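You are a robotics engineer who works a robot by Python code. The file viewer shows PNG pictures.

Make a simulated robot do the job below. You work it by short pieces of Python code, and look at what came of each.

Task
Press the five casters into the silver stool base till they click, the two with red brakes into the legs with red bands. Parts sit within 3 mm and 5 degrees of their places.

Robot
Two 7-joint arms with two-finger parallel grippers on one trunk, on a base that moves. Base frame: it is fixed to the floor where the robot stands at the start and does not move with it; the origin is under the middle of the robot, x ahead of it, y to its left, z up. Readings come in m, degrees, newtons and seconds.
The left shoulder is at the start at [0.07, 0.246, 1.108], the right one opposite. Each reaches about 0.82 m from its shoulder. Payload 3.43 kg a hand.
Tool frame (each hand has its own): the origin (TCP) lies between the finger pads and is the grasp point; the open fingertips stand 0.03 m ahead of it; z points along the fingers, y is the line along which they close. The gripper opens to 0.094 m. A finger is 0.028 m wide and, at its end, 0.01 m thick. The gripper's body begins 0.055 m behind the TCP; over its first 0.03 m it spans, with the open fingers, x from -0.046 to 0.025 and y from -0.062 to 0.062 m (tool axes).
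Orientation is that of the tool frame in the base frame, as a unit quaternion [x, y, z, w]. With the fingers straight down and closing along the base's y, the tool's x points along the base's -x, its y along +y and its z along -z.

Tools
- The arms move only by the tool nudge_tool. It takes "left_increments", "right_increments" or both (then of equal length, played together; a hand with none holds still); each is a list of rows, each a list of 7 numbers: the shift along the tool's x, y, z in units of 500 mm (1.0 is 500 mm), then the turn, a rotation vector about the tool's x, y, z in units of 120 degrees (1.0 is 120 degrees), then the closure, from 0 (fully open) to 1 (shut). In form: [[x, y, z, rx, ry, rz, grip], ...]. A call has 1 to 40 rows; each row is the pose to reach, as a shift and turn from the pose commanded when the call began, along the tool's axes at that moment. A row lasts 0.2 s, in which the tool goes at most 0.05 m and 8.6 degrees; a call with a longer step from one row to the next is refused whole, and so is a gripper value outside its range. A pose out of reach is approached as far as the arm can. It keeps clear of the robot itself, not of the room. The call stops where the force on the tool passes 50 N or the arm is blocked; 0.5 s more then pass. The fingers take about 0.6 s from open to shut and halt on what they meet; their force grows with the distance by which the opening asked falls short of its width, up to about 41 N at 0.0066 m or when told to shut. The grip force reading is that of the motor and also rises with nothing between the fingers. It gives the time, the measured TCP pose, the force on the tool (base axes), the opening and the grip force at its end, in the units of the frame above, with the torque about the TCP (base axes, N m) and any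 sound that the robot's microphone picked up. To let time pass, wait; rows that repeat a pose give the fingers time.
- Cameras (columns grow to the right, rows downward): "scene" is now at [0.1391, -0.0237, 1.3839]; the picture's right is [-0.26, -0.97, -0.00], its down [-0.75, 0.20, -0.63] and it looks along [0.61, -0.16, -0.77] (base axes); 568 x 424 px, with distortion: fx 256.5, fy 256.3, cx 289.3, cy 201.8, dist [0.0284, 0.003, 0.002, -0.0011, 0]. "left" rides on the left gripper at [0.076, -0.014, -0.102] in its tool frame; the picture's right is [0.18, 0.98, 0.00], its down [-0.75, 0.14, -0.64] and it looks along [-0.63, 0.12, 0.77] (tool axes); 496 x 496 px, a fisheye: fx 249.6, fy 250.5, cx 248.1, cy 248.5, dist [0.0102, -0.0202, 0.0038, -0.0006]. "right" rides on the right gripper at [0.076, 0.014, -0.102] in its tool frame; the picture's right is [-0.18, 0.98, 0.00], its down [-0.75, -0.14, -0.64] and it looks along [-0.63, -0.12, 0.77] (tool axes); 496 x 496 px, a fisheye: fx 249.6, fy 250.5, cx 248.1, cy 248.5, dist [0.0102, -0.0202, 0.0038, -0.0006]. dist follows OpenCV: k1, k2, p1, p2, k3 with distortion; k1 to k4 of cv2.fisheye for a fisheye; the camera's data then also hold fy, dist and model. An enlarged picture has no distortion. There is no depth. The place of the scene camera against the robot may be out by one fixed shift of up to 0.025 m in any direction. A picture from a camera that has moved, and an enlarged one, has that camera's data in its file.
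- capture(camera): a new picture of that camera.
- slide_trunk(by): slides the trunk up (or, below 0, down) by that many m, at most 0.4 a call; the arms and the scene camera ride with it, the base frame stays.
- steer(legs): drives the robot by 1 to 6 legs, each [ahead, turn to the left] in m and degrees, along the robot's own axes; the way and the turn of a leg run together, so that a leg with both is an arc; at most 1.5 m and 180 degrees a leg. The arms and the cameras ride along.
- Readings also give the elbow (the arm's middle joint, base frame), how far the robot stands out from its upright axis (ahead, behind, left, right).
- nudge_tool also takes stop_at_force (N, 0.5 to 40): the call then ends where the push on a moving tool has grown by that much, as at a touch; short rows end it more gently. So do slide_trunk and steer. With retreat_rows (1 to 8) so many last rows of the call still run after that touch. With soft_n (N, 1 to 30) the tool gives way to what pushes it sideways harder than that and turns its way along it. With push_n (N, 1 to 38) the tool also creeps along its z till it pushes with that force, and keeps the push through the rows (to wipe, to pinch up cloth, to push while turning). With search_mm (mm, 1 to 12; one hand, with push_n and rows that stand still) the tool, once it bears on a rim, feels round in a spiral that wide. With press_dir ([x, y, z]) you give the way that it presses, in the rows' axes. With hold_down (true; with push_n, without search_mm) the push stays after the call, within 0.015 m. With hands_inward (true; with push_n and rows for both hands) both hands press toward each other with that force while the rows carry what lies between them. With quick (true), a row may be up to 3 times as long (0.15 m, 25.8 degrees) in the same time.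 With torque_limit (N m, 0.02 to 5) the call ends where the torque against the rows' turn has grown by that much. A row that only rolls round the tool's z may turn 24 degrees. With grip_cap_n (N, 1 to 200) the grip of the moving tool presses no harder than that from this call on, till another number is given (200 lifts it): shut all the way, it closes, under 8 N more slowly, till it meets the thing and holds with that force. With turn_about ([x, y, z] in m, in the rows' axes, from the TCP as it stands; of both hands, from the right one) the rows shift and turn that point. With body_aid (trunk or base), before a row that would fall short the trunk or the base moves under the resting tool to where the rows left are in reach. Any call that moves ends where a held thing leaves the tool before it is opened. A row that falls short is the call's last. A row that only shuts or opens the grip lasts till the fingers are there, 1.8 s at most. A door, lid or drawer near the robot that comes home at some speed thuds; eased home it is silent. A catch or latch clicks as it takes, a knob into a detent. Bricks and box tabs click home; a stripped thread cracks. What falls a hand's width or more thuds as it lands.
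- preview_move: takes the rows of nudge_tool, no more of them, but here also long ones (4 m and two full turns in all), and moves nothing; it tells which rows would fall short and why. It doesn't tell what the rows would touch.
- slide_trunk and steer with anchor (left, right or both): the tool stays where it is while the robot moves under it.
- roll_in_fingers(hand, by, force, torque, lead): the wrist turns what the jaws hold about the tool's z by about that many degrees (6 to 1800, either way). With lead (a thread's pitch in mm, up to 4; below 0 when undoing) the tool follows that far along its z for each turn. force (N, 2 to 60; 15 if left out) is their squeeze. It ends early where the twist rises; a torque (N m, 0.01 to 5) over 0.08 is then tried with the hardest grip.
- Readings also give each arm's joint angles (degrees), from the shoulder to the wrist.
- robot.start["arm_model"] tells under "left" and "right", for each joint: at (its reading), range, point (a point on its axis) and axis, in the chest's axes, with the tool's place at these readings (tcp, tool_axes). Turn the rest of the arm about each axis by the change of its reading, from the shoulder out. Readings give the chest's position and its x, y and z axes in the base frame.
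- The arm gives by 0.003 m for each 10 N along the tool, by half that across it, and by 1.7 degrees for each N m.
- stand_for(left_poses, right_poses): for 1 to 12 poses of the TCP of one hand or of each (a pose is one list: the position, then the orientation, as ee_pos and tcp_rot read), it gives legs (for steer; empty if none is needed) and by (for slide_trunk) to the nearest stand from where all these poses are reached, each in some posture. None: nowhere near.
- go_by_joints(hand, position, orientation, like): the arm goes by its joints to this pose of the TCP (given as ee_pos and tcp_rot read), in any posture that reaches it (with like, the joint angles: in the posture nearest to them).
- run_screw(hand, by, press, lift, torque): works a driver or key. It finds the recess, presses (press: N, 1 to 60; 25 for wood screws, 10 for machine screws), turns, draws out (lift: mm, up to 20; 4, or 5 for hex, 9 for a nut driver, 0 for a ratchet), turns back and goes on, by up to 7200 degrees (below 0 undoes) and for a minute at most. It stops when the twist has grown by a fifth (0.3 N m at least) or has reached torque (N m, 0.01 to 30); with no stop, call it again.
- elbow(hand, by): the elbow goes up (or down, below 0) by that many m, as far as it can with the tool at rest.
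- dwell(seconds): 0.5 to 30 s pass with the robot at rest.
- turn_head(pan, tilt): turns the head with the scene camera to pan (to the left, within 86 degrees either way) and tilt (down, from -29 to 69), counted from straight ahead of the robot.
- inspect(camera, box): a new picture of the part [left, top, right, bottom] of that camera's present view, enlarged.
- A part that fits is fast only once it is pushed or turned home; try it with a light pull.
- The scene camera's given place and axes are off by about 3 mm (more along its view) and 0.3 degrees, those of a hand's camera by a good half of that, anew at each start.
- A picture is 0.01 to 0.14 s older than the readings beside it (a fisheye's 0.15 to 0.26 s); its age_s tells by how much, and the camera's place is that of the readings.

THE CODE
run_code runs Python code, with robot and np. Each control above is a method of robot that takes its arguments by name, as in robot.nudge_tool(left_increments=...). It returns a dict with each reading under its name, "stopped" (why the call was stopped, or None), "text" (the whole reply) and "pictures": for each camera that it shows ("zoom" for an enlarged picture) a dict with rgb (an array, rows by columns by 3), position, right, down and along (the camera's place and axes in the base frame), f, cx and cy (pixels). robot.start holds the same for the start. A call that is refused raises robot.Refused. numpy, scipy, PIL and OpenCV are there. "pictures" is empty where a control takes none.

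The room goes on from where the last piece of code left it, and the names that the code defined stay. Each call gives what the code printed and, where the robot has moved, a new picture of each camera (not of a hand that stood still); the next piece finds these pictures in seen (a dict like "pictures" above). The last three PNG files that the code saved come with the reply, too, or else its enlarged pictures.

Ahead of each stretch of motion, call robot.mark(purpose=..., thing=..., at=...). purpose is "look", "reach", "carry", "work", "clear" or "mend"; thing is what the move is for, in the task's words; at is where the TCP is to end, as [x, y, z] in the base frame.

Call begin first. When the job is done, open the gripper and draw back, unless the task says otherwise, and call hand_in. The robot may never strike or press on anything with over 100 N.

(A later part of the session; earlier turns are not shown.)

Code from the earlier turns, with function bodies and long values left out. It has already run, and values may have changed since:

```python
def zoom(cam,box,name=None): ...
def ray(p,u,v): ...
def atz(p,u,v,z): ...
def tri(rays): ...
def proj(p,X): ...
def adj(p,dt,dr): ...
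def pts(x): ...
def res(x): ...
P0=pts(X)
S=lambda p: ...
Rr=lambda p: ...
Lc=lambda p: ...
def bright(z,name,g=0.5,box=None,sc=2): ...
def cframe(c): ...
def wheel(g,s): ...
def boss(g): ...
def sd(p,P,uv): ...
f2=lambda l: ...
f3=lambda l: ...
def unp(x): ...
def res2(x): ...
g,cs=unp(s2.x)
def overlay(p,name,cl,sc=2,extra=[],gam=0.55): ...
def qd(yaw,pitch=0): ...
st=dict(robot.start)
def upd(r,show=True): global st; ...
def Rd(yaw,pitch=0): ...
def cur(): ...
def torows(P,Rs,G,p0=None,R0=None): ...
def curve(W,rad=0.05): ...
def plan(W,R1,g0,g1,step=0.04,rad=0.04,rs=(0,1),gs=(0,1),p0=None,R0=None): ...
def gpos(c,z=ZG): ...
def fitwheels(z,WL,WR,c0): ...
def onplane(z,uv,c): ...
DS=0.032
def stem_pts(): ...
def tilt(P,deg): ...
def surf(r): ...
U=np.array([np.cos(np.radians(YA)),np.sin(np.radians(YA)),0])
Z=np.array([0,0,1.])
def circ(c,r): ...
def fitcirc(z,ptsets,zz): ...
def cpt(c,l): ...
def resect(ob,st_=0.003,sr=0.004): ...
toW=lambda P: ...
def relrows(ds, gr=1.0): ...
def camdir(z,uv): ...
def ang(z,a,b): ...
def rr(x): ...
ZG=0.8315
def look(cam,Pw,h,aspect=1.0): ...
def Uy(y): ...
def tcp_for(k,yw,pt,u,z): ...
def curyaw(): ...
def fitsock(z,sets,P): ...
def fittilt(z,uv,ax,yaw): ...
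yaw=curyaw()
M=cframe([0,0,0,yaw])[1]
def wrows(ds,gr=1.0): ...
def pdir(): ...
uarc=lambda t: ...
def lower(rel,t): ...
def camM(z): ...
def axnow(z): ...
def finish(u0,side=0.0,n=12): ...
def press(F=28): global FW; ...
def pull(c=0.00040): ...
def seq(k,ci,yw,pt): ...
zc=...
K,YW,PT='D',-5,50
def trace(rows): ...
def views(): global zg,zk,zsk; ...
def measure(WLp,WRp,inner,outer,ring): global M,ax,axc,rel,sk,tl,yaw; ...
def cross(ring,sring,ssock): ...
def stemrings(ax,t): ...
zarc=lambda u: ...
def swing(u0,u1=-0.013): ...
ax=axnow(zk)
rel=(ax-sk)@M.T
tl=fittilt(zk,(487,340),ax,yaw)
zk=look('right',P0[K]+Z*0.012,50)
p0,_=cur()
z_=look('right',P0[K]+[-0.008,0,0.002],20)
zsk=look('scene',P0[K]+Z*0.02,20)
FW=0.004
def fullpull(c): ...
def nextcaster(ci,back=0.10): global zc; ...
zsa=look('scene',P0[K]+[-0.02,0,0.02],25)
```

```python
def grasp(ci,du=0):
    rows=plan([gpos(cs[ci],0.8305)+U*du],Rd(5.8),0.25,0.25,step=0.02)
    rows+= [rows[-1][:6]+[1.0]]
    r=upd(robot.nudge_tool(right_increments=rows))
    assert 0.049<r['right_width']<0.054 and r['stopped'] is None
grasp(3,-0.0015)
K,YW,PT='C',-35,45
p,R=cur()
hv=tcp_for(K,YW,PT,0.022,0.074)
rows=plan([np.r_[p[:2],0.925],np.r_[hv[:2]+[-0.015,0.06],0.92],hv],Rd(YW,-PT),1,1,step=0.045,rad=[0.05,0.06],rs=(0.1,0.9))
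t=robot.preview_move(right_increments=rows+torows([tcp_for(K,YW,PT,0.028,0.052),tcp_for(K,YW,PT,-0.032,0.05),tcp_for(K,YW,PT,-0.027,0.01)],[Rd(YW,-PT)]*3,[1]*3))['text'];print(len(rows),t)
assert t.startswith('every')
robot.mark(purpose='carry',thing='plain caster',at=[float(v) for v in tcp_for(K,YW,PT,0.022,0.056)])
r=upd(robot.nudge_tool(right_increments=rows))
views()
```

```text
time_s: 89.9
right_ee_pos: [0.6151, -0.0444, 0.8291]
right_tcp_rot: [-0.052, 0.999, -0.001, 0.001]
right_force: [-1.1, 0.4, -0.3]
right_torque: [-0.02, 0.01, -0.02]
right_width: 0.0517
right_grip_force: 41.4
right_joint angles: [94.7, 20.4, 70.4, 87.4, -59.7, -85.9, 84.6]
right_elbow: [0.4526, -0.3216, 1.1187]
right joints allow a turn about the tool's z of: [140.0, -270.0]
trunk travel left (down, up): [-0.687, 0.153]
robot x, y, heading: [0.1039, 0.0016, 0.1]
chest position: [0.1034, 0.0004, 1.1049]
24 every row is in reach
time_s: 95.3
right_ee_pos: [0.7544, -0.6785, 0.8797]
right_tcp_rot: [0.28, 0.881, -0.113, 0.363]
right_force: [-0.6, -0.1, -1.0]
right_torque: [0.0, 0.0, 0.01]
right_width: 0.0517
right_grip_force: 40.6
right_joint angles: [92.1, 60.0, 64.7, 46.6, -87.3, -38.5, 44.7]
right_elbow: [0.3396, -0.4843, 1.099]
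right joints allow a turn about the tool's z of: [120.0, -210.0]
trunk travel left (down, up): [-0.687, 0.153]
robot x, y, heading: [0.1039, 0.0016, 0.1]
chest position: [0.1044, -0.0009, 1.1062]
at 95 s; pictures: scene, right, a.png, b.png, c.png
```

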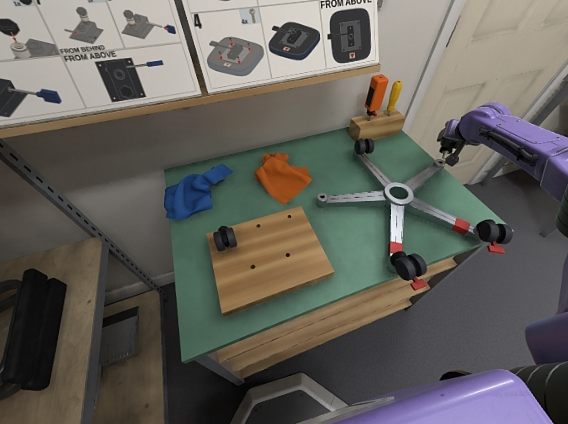

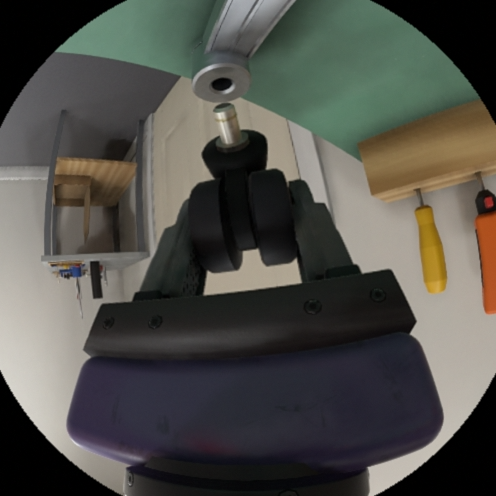

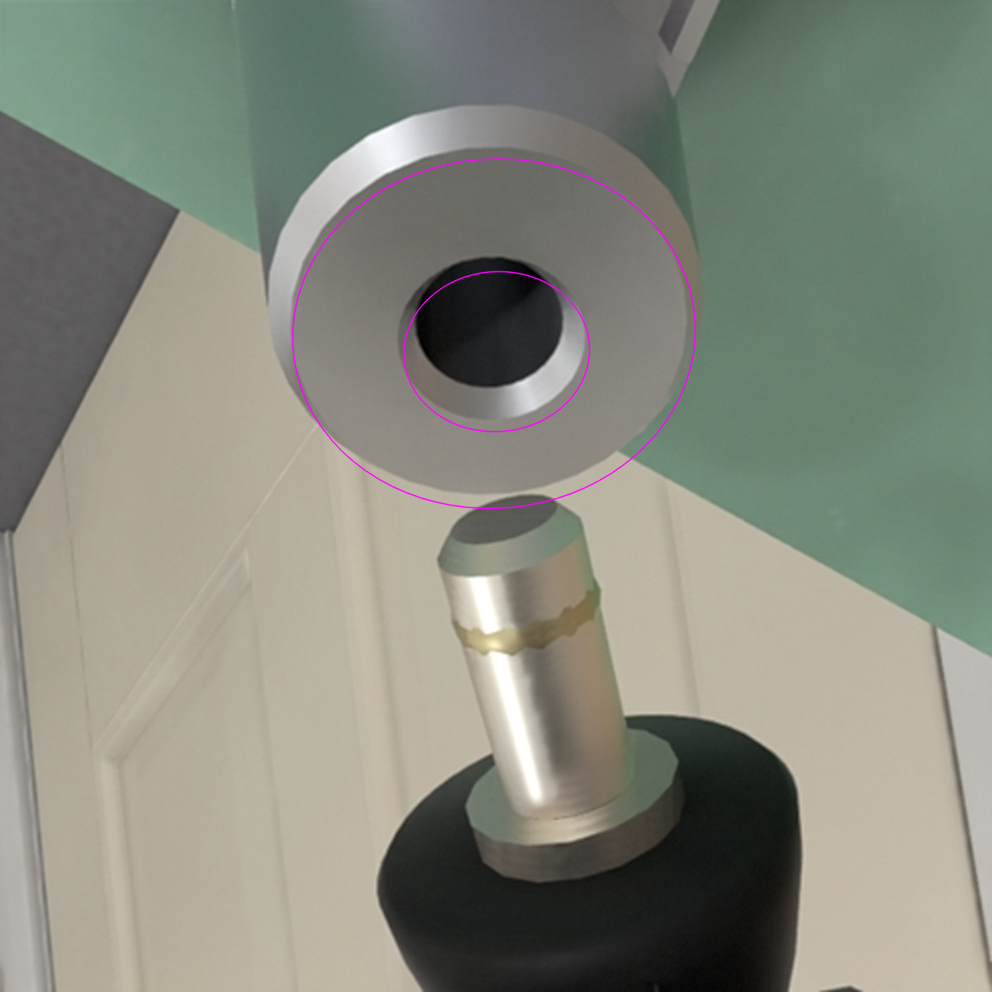

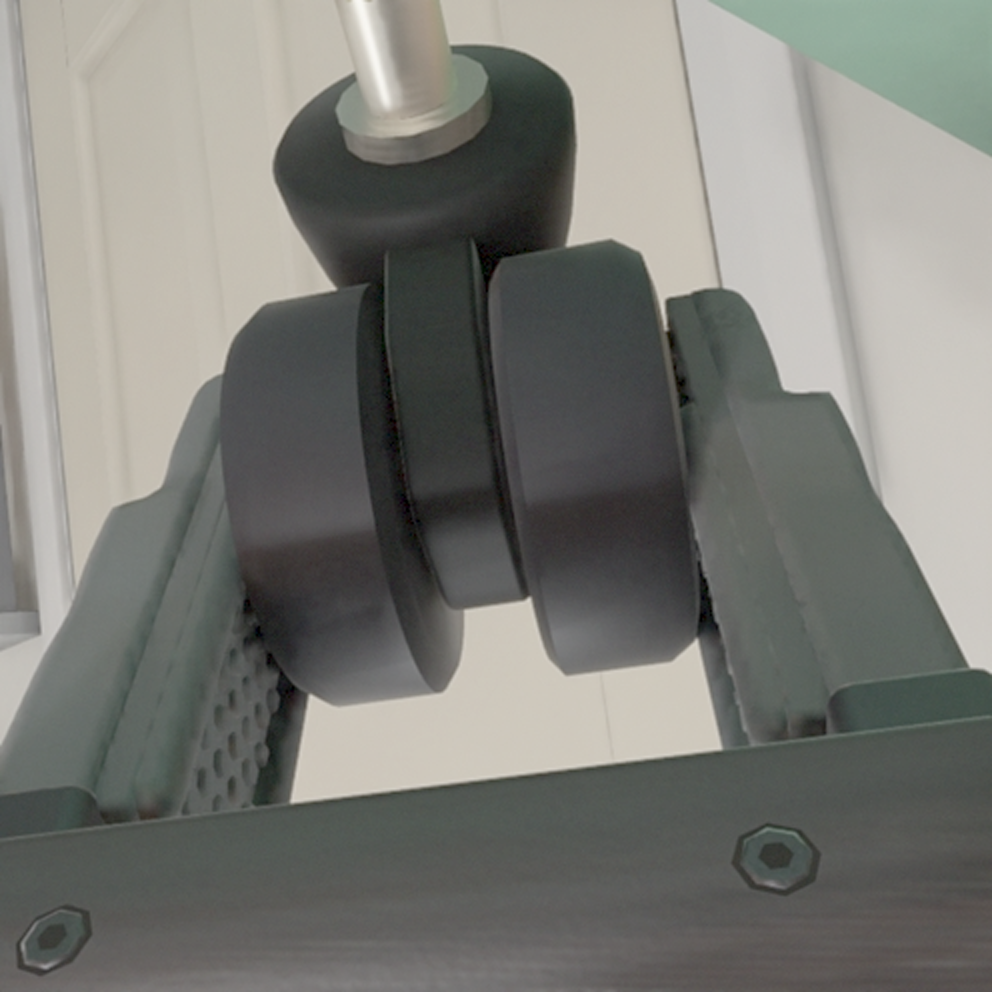

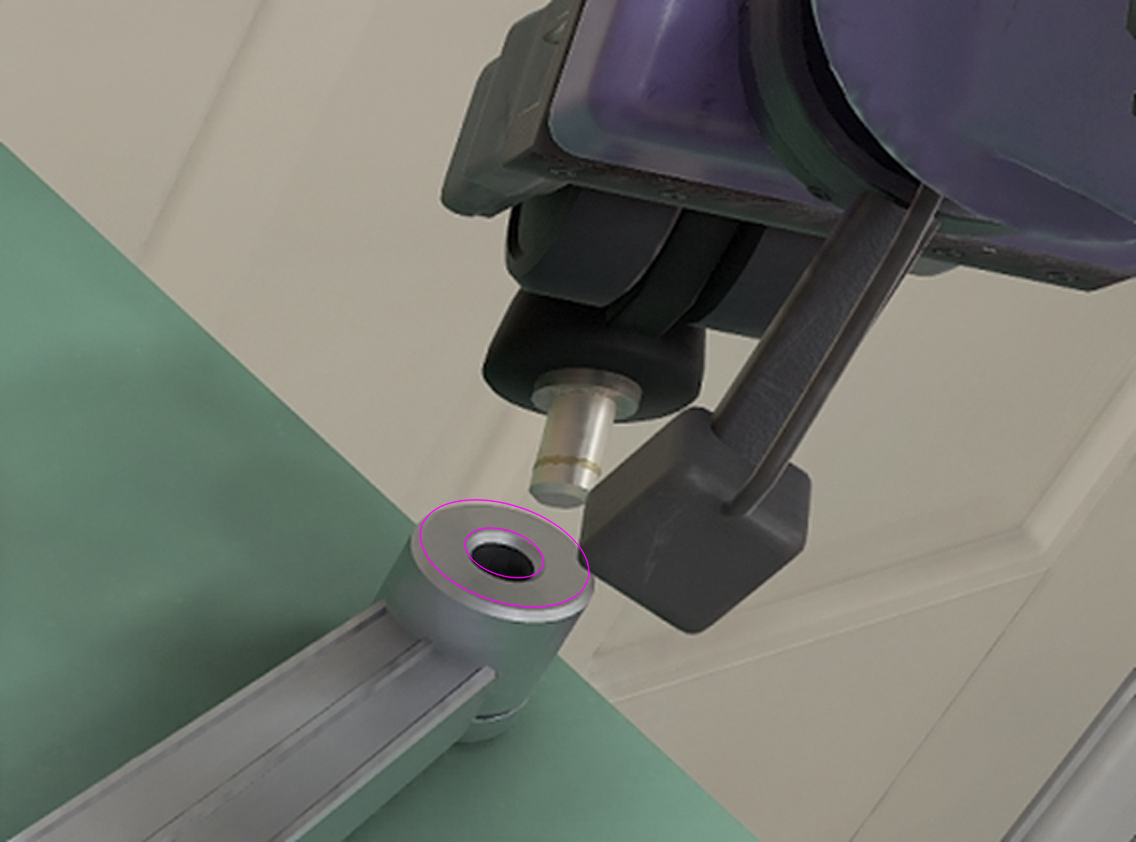

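```python
measure([(505,257),(558,248),(610,239),(641,251),(662,310),(697,570),(696,636),(674,659),(620,668),(567,675),(537,610)],
 [(370,285),(315,294),(262,304),(236,333),(221,400),(247,600),(287,680),(331,706),(388,700),(439,693),(461,650)],
 [(397,338),(425,280),(492,256),(558,278),(586,338),(560,397),(492,420),(424,396)],
 [(291,320),(345,202),(488,147),(630,196),(688,320),(640,432),(490,494),(345,440)],(527,610))
def lowertip(tipuv):
    tp=rel+onplane(zk,f2(tipuv),np.r_[ax,yaw]);tp2=rel+tilt(np.array([[DS,0,-0.053]]),tl[0])[0];print('tip',tp,tp2)
    d=np.array([-0.0012,0.0002,0.0002])-tp2;print('shift',d)
    assert abs(d[0])<0.008 and abs(d[1])<0.005 and -0.03<d[2]<-0.01
    rows=wrows([(d[0]*a,d[1]*a,d[2]*b) for a,b in((0.5,0.22),(1,0.47),(1,0.72),(1,0.9),(1,1))])
    upd(robot.nudge_tool(right_increments=rows,stop_at_force=4));return rel[0]+d[0]
print('D ref',np.array([0.025,0.0002,0.0562])+tilt(np.array([[DS,0,-0.053]]),55.8)[0])
u0=lowertip((504,518));print(u0)
zk=look('right',P0[K]+Z*0.012,50);bright(zk,'a.png',g=0.8)
zsk=look('scene',P0[K]+Z*0.02,20);bright(zsk,'b.png',g=0.7)
```

```text
[ 0.7554 -0.6794  0.8712] 1.4741364131436037 [ 0.005  -0.0002  0.0069] -35.16422091129562
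[ 0.7367 -0.666   0.7982] 0.5906836841015636 [-0.0008  0.0005 -0.0002]
axle rel [ 0.023  -0.0002  0.0731] (np.float64(55.399999999999785), array([ 0.    , -0.0002,  0.0001])) 0.020967348475049767
D ref [-0.0008  0.0002 -0.0001]
tip [-0.0045 -0.0002  0.0182] [-0.0025 -0.0002  0.0166]
shift [ 0.0013  0.0004 -0.0164]
time_s: 96.7
right_ee_pos: [0.7561, -0.6806, 0.862]
right_tcp_rot: [0.281, 0.882, -0.113, 0.362]
right_force: [-0.7, -0.1, -0.6]
right_torque: [0.04, 0.01, -0.01]
right_width: 0.0516
right_grip_force: 40.8
right_joint angles: [89.4, 58.1, 64.4, 43.7, -85.8, -36.0, 43.3]
right_elbow: [0.3508, -0.481, 1.0923]
right joints allow a turn about the tool's z of: [130.0, -210.0]
trunk travel left (down, up): [-0.687, 0.153]
robot x, y, heading: [0.1039, 0.0016, 0.1]
chest position: [0.1045, -0.0008, 1.1062]
0.024255227690625963
at 97 s; pictures: scene, right, a.png, b.png
```

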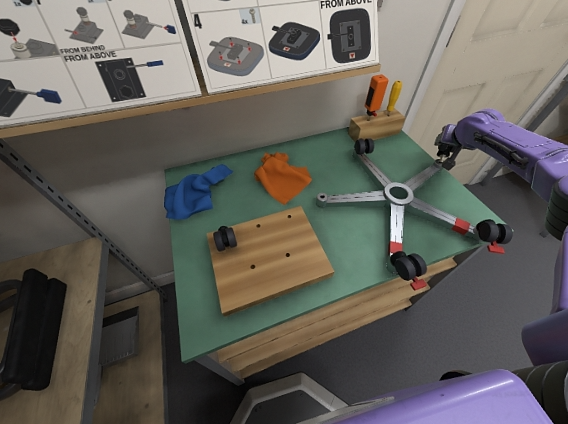

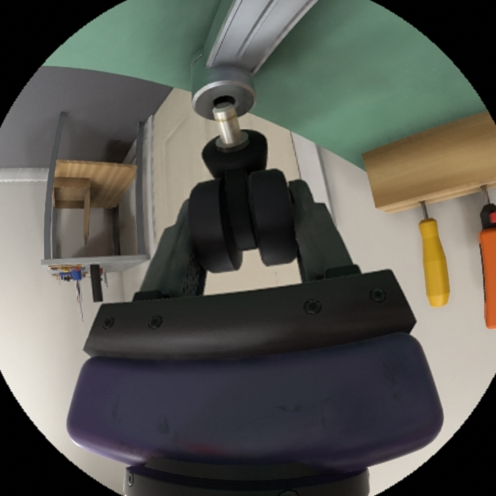

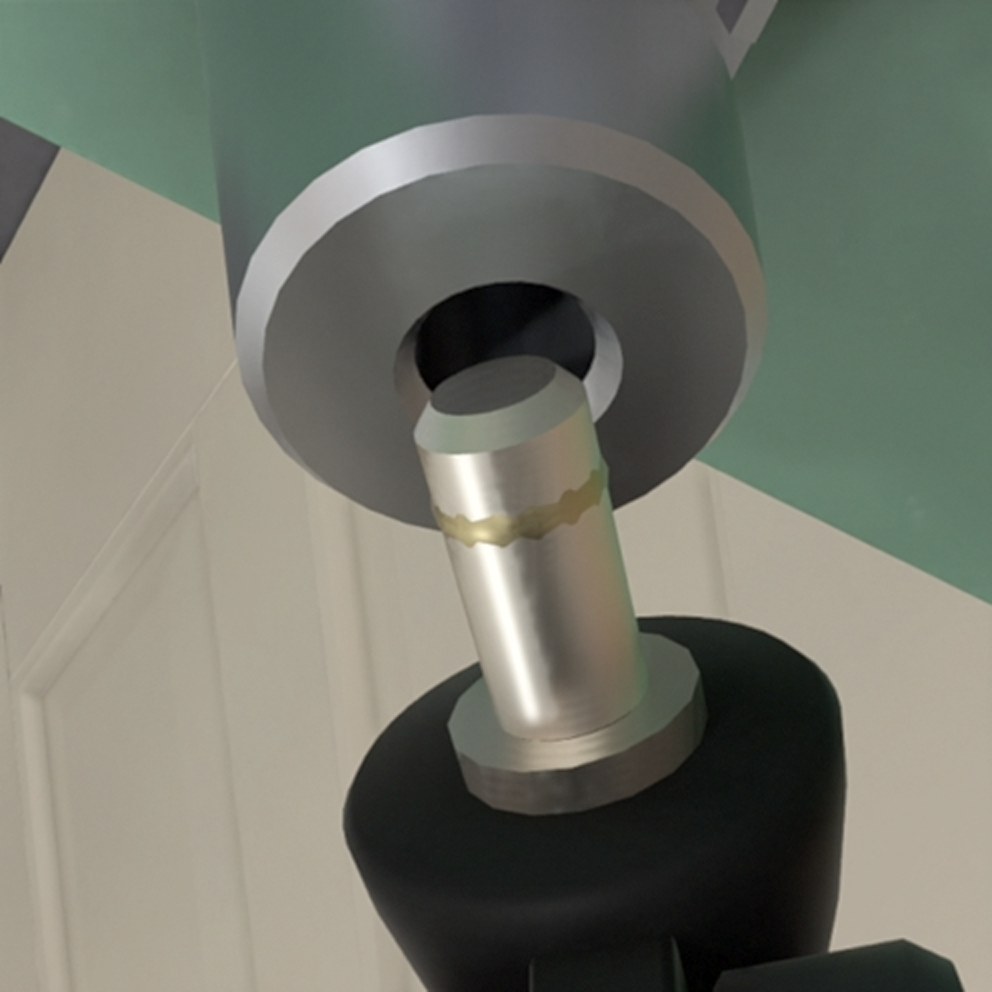

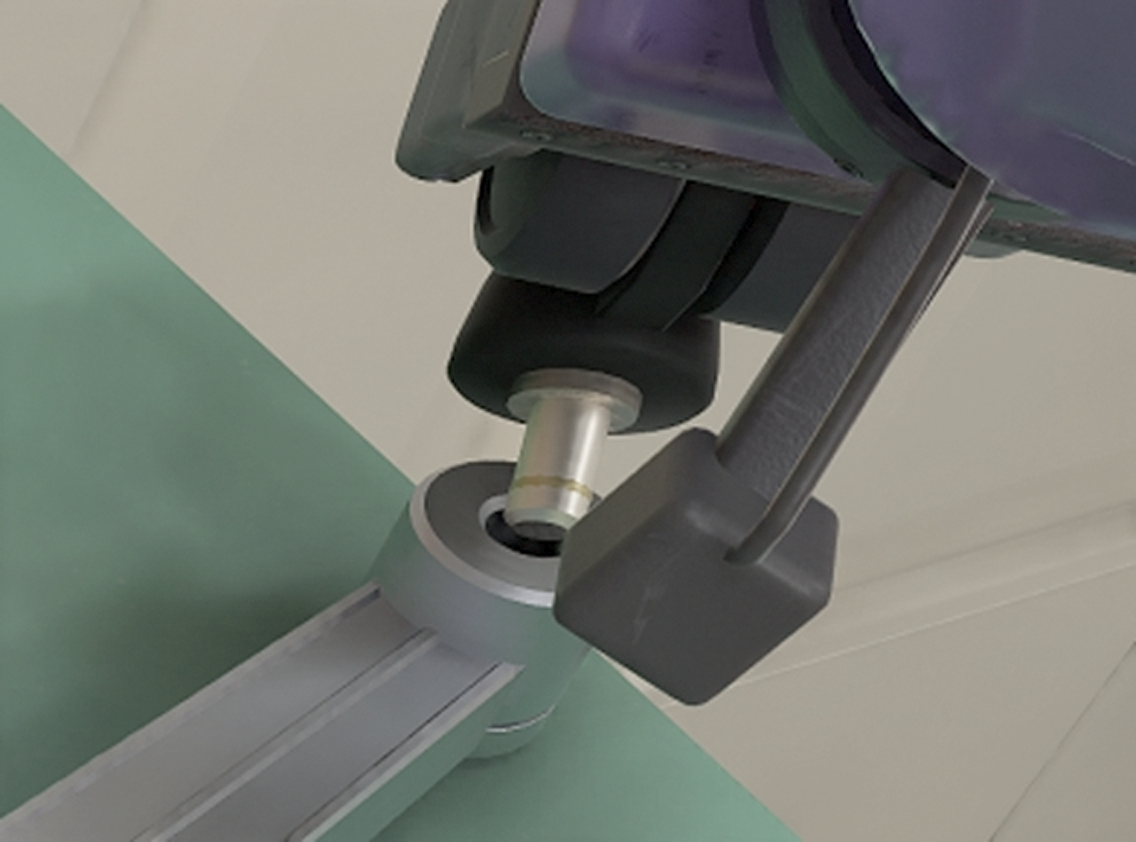

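```python
def fullswing(u0,side=0.0):
    robot.mark(purpose='work',thing='plain caster, into its leg',at=[float(v) for v in tcp_for(K,YW,PT,-0.032,0.033)])
    us=np.r_[u0,np.linspace(u0,-0.013,int((u0+0.013)/0.0023)+1),np.linspace(-0.013,-0.0325,12)[1:],[-0.0325]*9]
    p0,_=cur()
    r=upd(robot.nudge_tool(right_increments=wrows([(u-u0,side,max(zarc(u),0.05)-zarc(u0)) for u in us]),push_n=4.5,press_dir=pdir()))
    print('moved',(cur()[0]-p0)@M.T);return r
r=fullswing(u0,0.0003)
zk=look('right',P0[K]+Z*0.012,50);bright(zk,'a.png',g=0.7)
zsk=look('scene',P0[K]+Z*0.02,20);overlay(zsk,'b.png',[np.r_[P0[K]-Uy(YW)*DS+Z*0.033,yaw]],extra=[circ(P0[K],0.0152)],gam=0.5)
```

```text
time_s: 104.4
right_ee_pos: [0.7105, -0.6466, 0.8385]
right_tcp_rot: [0.282, 0.88, -0.115, 0.364]
right_force: [1.3, -3.0, 3.6]
right_mean force: [0.75, -1.83, 1.85]
right_torque: [-0.11, 0.0, -0.06]
right_width: 0.0516
right_grip_force: 40.8
right_joint angles: [96.2, 70.2, 57.3, 68.1, -108.9, -37.3, 68.5]
right_elbow: [0.2956, -0.5132, 1.1028]
right joints allow a turn about the tool's z of: [100.0, -330.0]
trunk travel left (down, up): [-0.687, 0.153]
robot x, y, heading: [0.1039, 0.0016, 0.1]
chest position: [0.104, -0.0006, 1.1063]
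moved [-0.0569  0.0015 -0.0235]
at 104 s; pictures: scene, right, a.png, b.png
```

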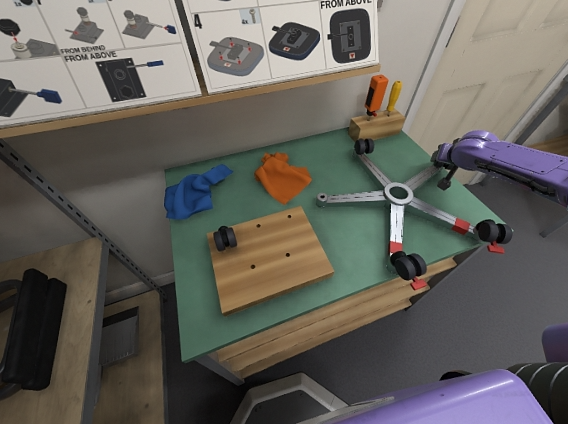

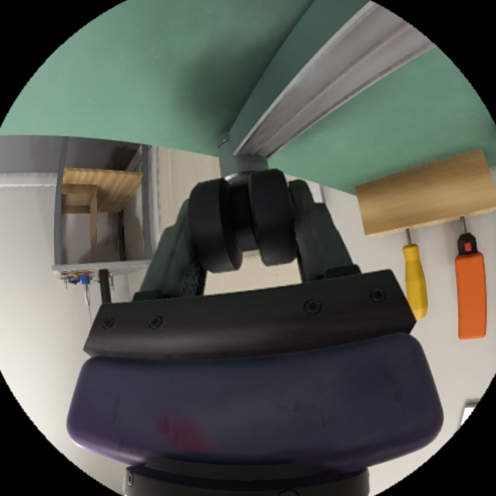

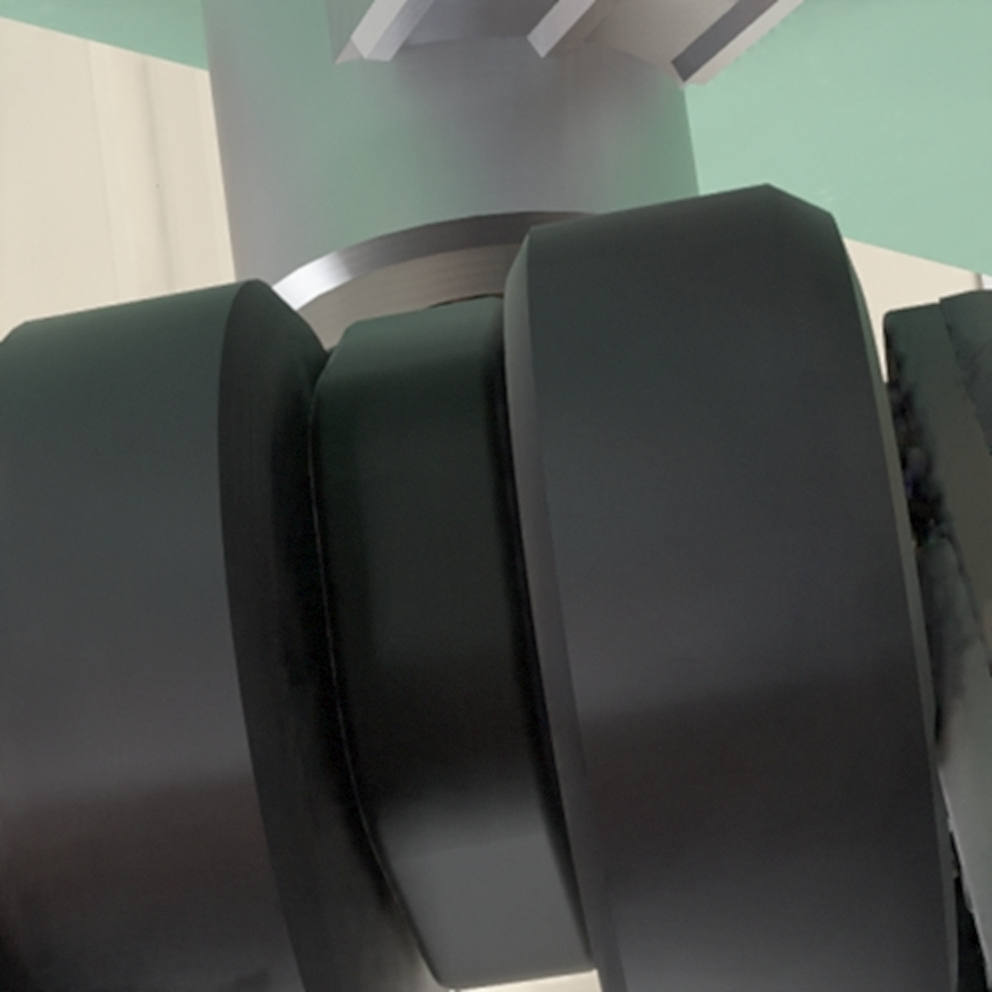

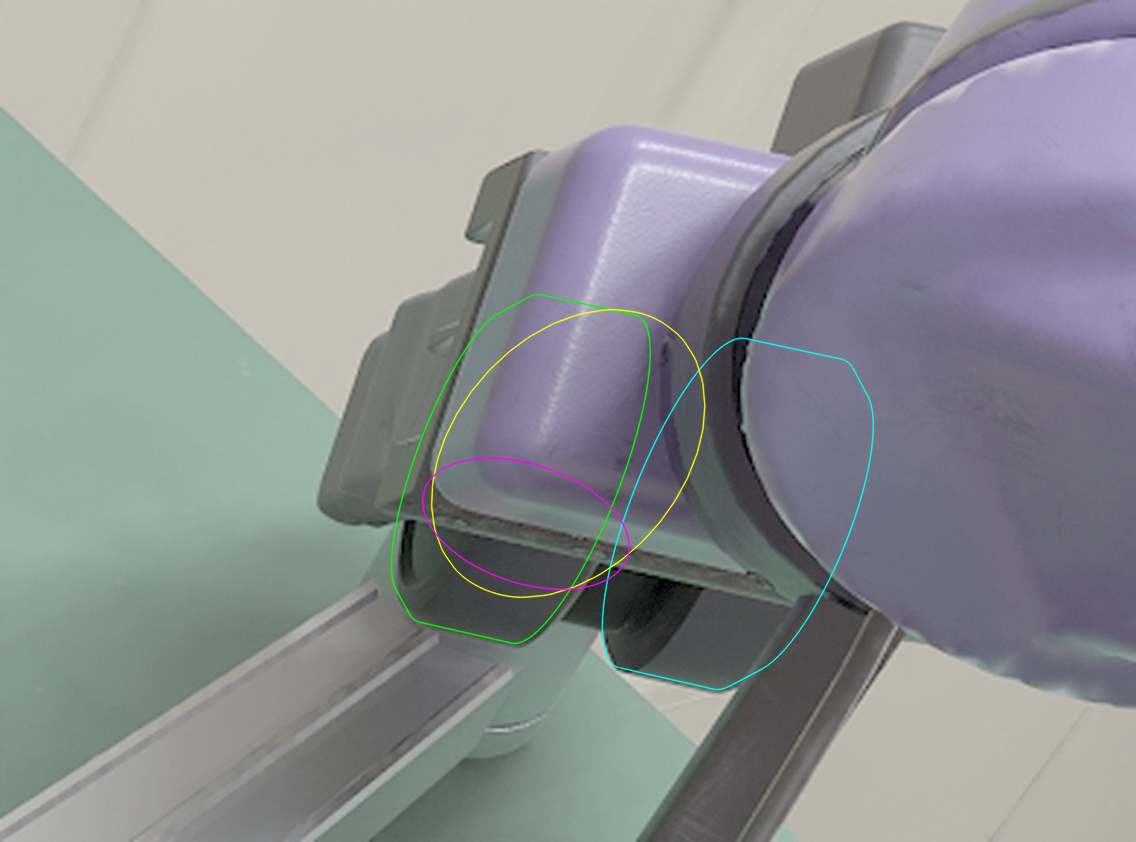

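```python
def press2(F,fw,side=0):
    global FW
    FW=fw*0.7;p0,_=cur()
    r=upd(robot.nudge_tool(right_increments=wrows([(fw*a,side,0) for a in(0.25,0.5,0.7,0.85,1,1,1)]),push_n=F,press_dir=pdir()))
    print('moved',(cur()[0]-p0)@M.T);return r
r=press2(32,0.0055,-0.0005)
if 'snap' in r['text']: r=fullpull(0.00068)
zk=look('right',P0[K]+Z*0.012,50);bright(zk,'a.png',g=0.7)
zsk=look('scene',P0[K]+Z*0.02,20);overlay(zsk,'b.png',[np.r_[P0[K]-Uy(YW)*DS+Z*0.033,yaw]],extra=[circ(P0[K],0.0152)],gam=0.5)
```

```text
time_s: 106.0
right_ee_pos: [0.7108, -0.6461, 0.8382]
right_tcp_rot: [0.282, 0.877, -0.118, 0.371]
right_force: [-5.5, 0.0, 31.5]
right_mean force: [-6.19, -0.07, 29.9]
right_torque: [-0.2, 0.06, -0.09]
right_width: 0.0516
right_grip_force: 40.9
right_joint angles: [94.9, 68.7, 56.8, 65.9, -109.4, -35.1, 68.9]
right_elbow: [0.3045, -0.5092, 1.0993]
right joints allow a turn about the tool's z of: [100.0, -330.0]
trunk travel left (down, up): [-0.687, 0.153]
robot x, y, heading: [0.1038, 0.0016, 0.1]
chest position: [0.0986, 0.0035, 1.1066]
heard: snap
moved [-0.      0.0006 -0.0003]
time_s: 107.2
right_ee_pos: [0.712, -0.6468, 0.8382]
right_tcp_rot: [0.282, 0.883, -0.113, 0.358]
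right_force: [-1.3, 3.4, -11.3]
right_torque: [0.0, 0.1, -0.18]
right_width: 0.0516
right_grip_force: 40.9
right_joint angles: [97.0, 70.0, 56.5, 67.8, -107.1, -37.5, 67.3]
right_elbow: [0.2959, -0.5087, 1.104]
right joints allow a turn about the tool's z of: [100.0, -240.0]
trunk travel left (down, up): [-0.687, 0.153]
robot x, y, heading: [0.1039, 0.0016, 0.2]
chest position: [0.1057, -0.0014, 1.1049]
moved [ 0.0012 -0.0007  0.    ]
compliance 0.00057196261682243
at 107 s; pictures: scene, a.png, b.png
```

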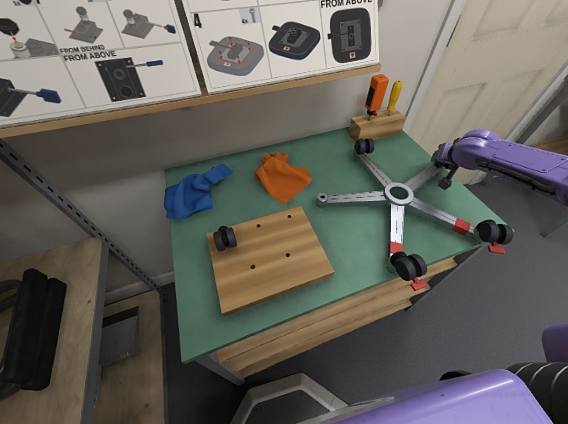

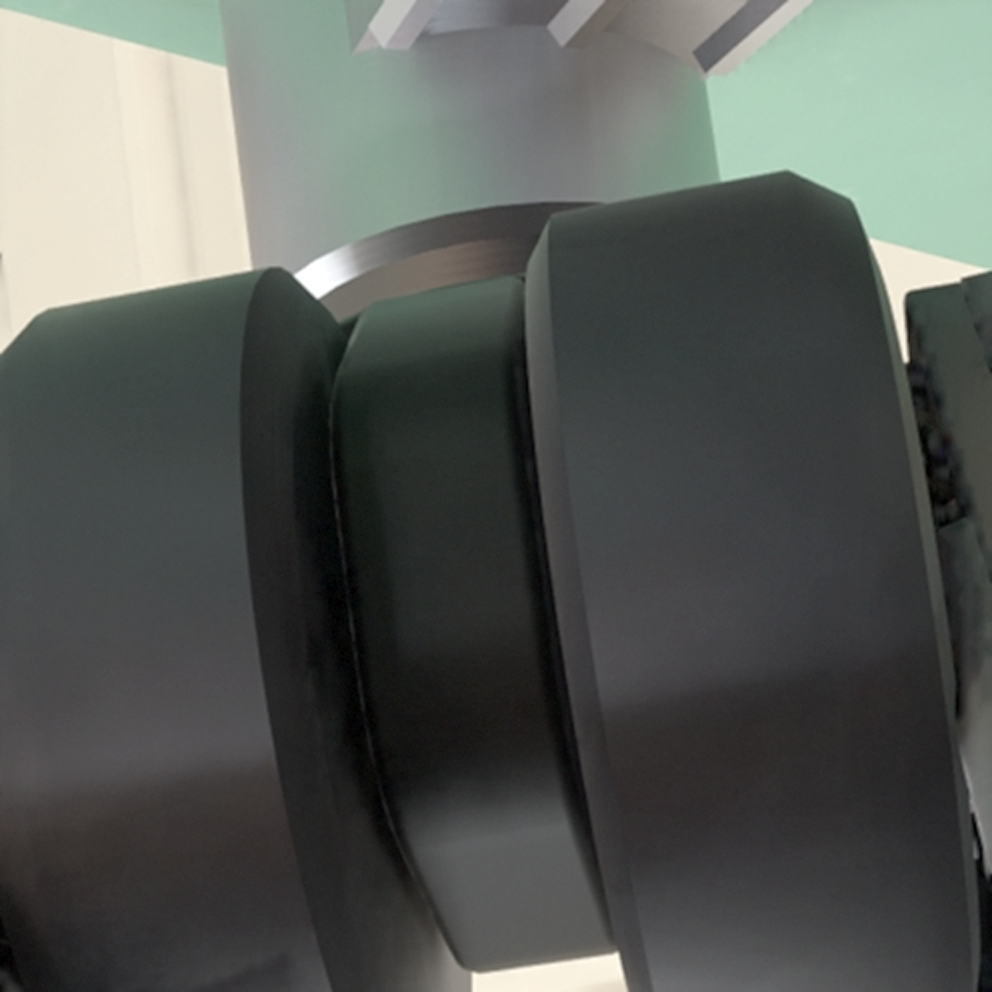

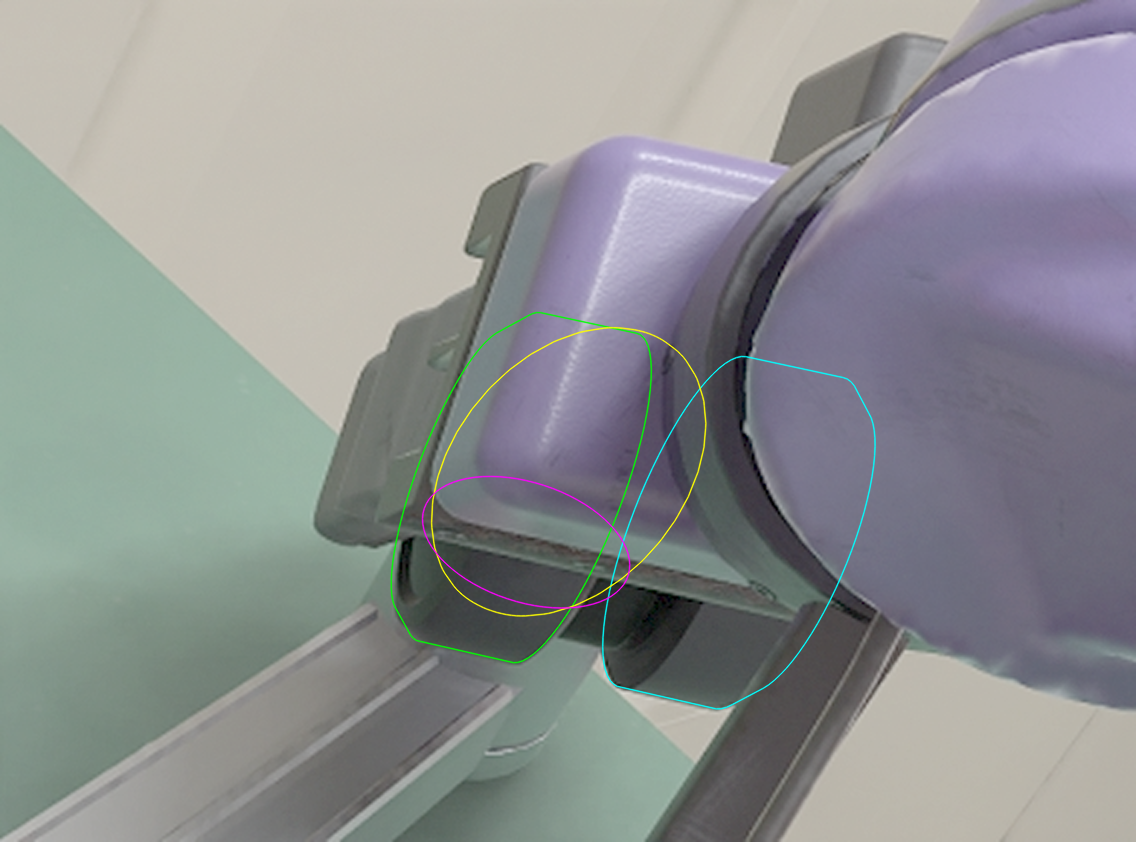

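```python
def nextcaster(ci,back=0.10,ease=0.002):
    global zc
    p,R=cur()
    robot.mark(purpose='clear',thing='plain caster',at=[float(v) for v in p+R.apply([0,0,-0.06])])
    upd(robot.nudge_tool(right_increments=wrows([(0,0,-ease*0.8)],1.0)+wrows([(0,0,-ease)],0.25)),False)
    p,R=cur()
    robot.mark(purpose='reach',thing='last plain caster',at=[float(v) for v in gpos(cs[ci],ZG)])
    w1=p+R.apply([0,0,-back]);w1[2]=max(w1[2],0.92)
    rows=plan([w1,gpos(cs[ci],0.93),gpos(cs[ci],0.895)],Rd(5.8),0.25,0.25,step=0.047,rad=0.035,rs=(0.1,0.9))
    t=robot.preview_move(right_increments=rows)['text'];print(len(rows),t)
    assert t.startswith('every')
    upd(robot.nudge_tool(right_increments=rows))
    zc=look('right',cs[ci][:3],75);overlay(zc,'a.png',[cs[ci]])
nextcaster(2,ease=0.005)
```

```text
24 every row is in reach
time_s: 113.8
right_ee_pos: [0.6115, 0.047, 0.8923]
right_tcp_rot: [-0.049, 0.999, 0.0, 0.002]
right_force: [-0.2, 0.7, -0.3]
right_torque: [0.01, -0.01, 0.02]
right_width: 0.0705
right_grip_force: 0.0
right_joint angles: [100.6, 5.4, 72.3, 76.8, -48.7, -91.4, 89.5]
right_elbow: [0.4619, -0.2469, 1.1505]
right joints allow a turn about the tool's z of: [110.0, -280.0]
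trunk travel left (down, up): [-0.687, 0.153]
robot x, y, heading: [0.1039, 0.0016, 0.1]
chest position: [0.1043, 0.0006, 1.1076]
at 114 s; pictures: scene, right, a.png
```

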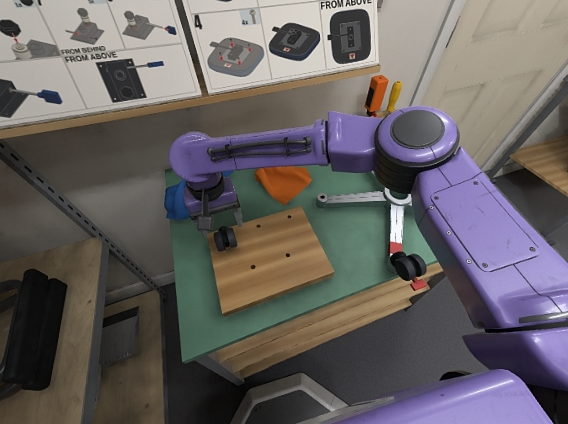

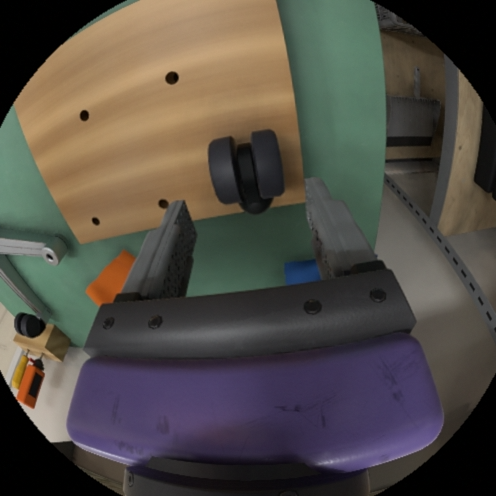

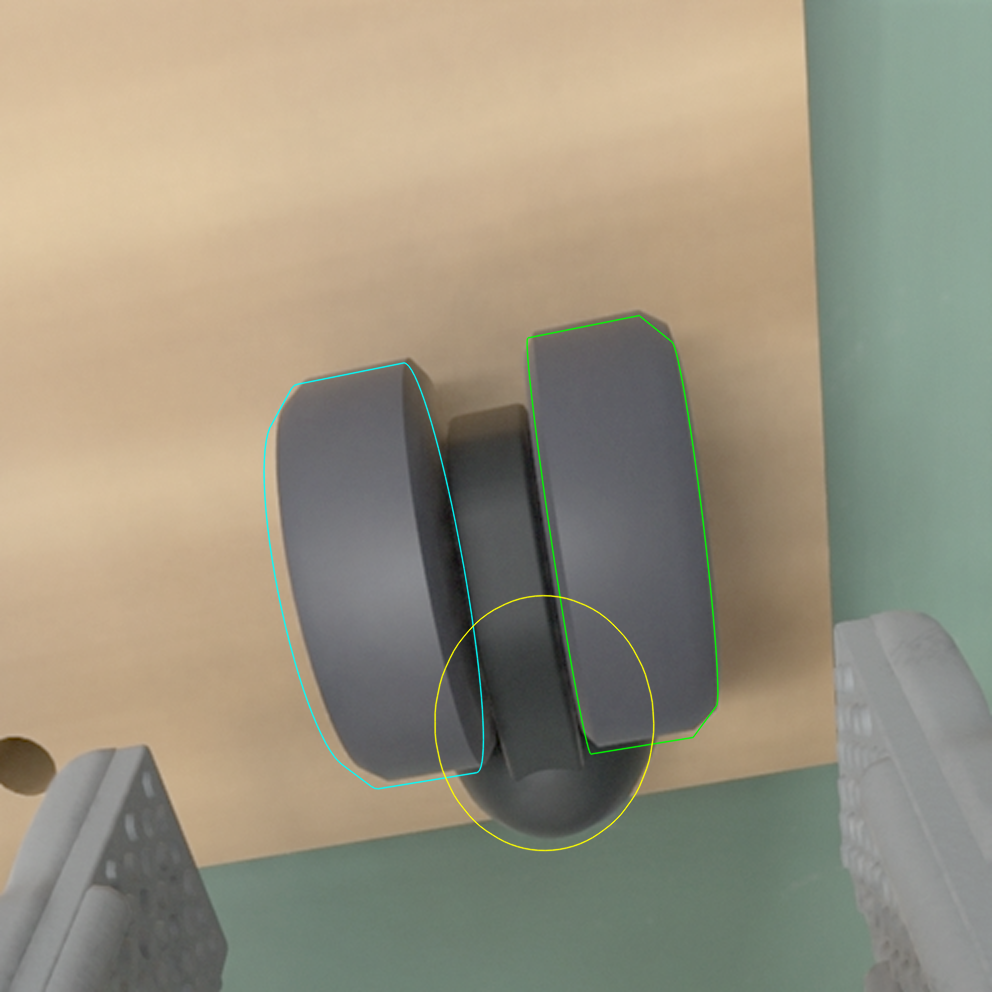

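```python
cs[2][1]+=0.001
grasp(2,-0.0005)
K,YW,PT='E',3,35
p,R=cur()
hv=tcp_for(K,YW,PT,0.023,0.074)
rows=plan([np.r_[p[:2],0.915],np.r_[hv[:2]+[-0.015,0.05],0.91],hv],Rd(YW,-PT),1,1,step=0.04,rad=[0.045,0.06],rs=(0.14,0.9))
t=robot.preview_move(right_increments=rows+torows([tcp_for(K,YW,PT,0.028,0.052),tcp_for(K,YW,PT,-0.032,0.05),tcp_for(K,YW,PT,-0.027,0.01)],[Rd(YW,-PT)]*3,[1]*3))['text'];print(len(rows),t)
assert t.startswith('every')
robot.mark(purpose='carry',thing='last plain caster',at=[float(v) for v in tcp_for(K,YW,PT,0.022,0.056)])
r=upd(robot.nudge_tool(right_increments=rows))
views()
```

```text
time_s: 116.0
right_ee_pos: [0.609, 0.0462, 0.8305]
right_tcp_rot: [-0.048, 0.999, 0.0, -0.002]
right_force: [-0.5, -0.5, 0.7]
right_torque: [-0.03, 0.03, 0.02]
right_width: 0.0515
right_grip_force: 41.1
right_joint angles: [93.2, 4.2, 70.7, 74.5, -56.1, -86.6, 88.0]
right_elbow: [0.4656, -0.2384, 1.1192]
right joints allow a turn about the tool's z of: [110.0, -270.0]
trunk travel left (down, up): [-0.687, 0.153]
robot x, y, heading: [0.1039, 0.0016, 0.1]
chest position: [0.1039, -0.0002, 1.1097]
14 every row is in reach
time_s: 119.3
right_ee_pos: [0.7184, -0.2377, 0.8831]
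right_tcp_rot: [-0.028, 0.953, 0.007, 0.301]
right_force: [-0.4, -0.4, -1.6]
right_torque: [0.0, -0.01, 0.0]
right_width: 0.0514
right_grip_force: 40.7
right_joint angles: [99.8, 52.7, 67.0, 101.9, -101.8, -60.5, 75.1]
right_elbow: [0.3719, -0.4598, 1.1287]
right joints allow a turn about the tool's z of: [100.0, -250.0]
trunk travel left (down, up): [-0.687, 0.153]
robot x, y, heading: [0.1039, 0.0016, 0.1]
chest position: [0.1046, 0.0004, 1.1074]
at 119 s; pictures: scene, right, a.png, b.png, c.png
```

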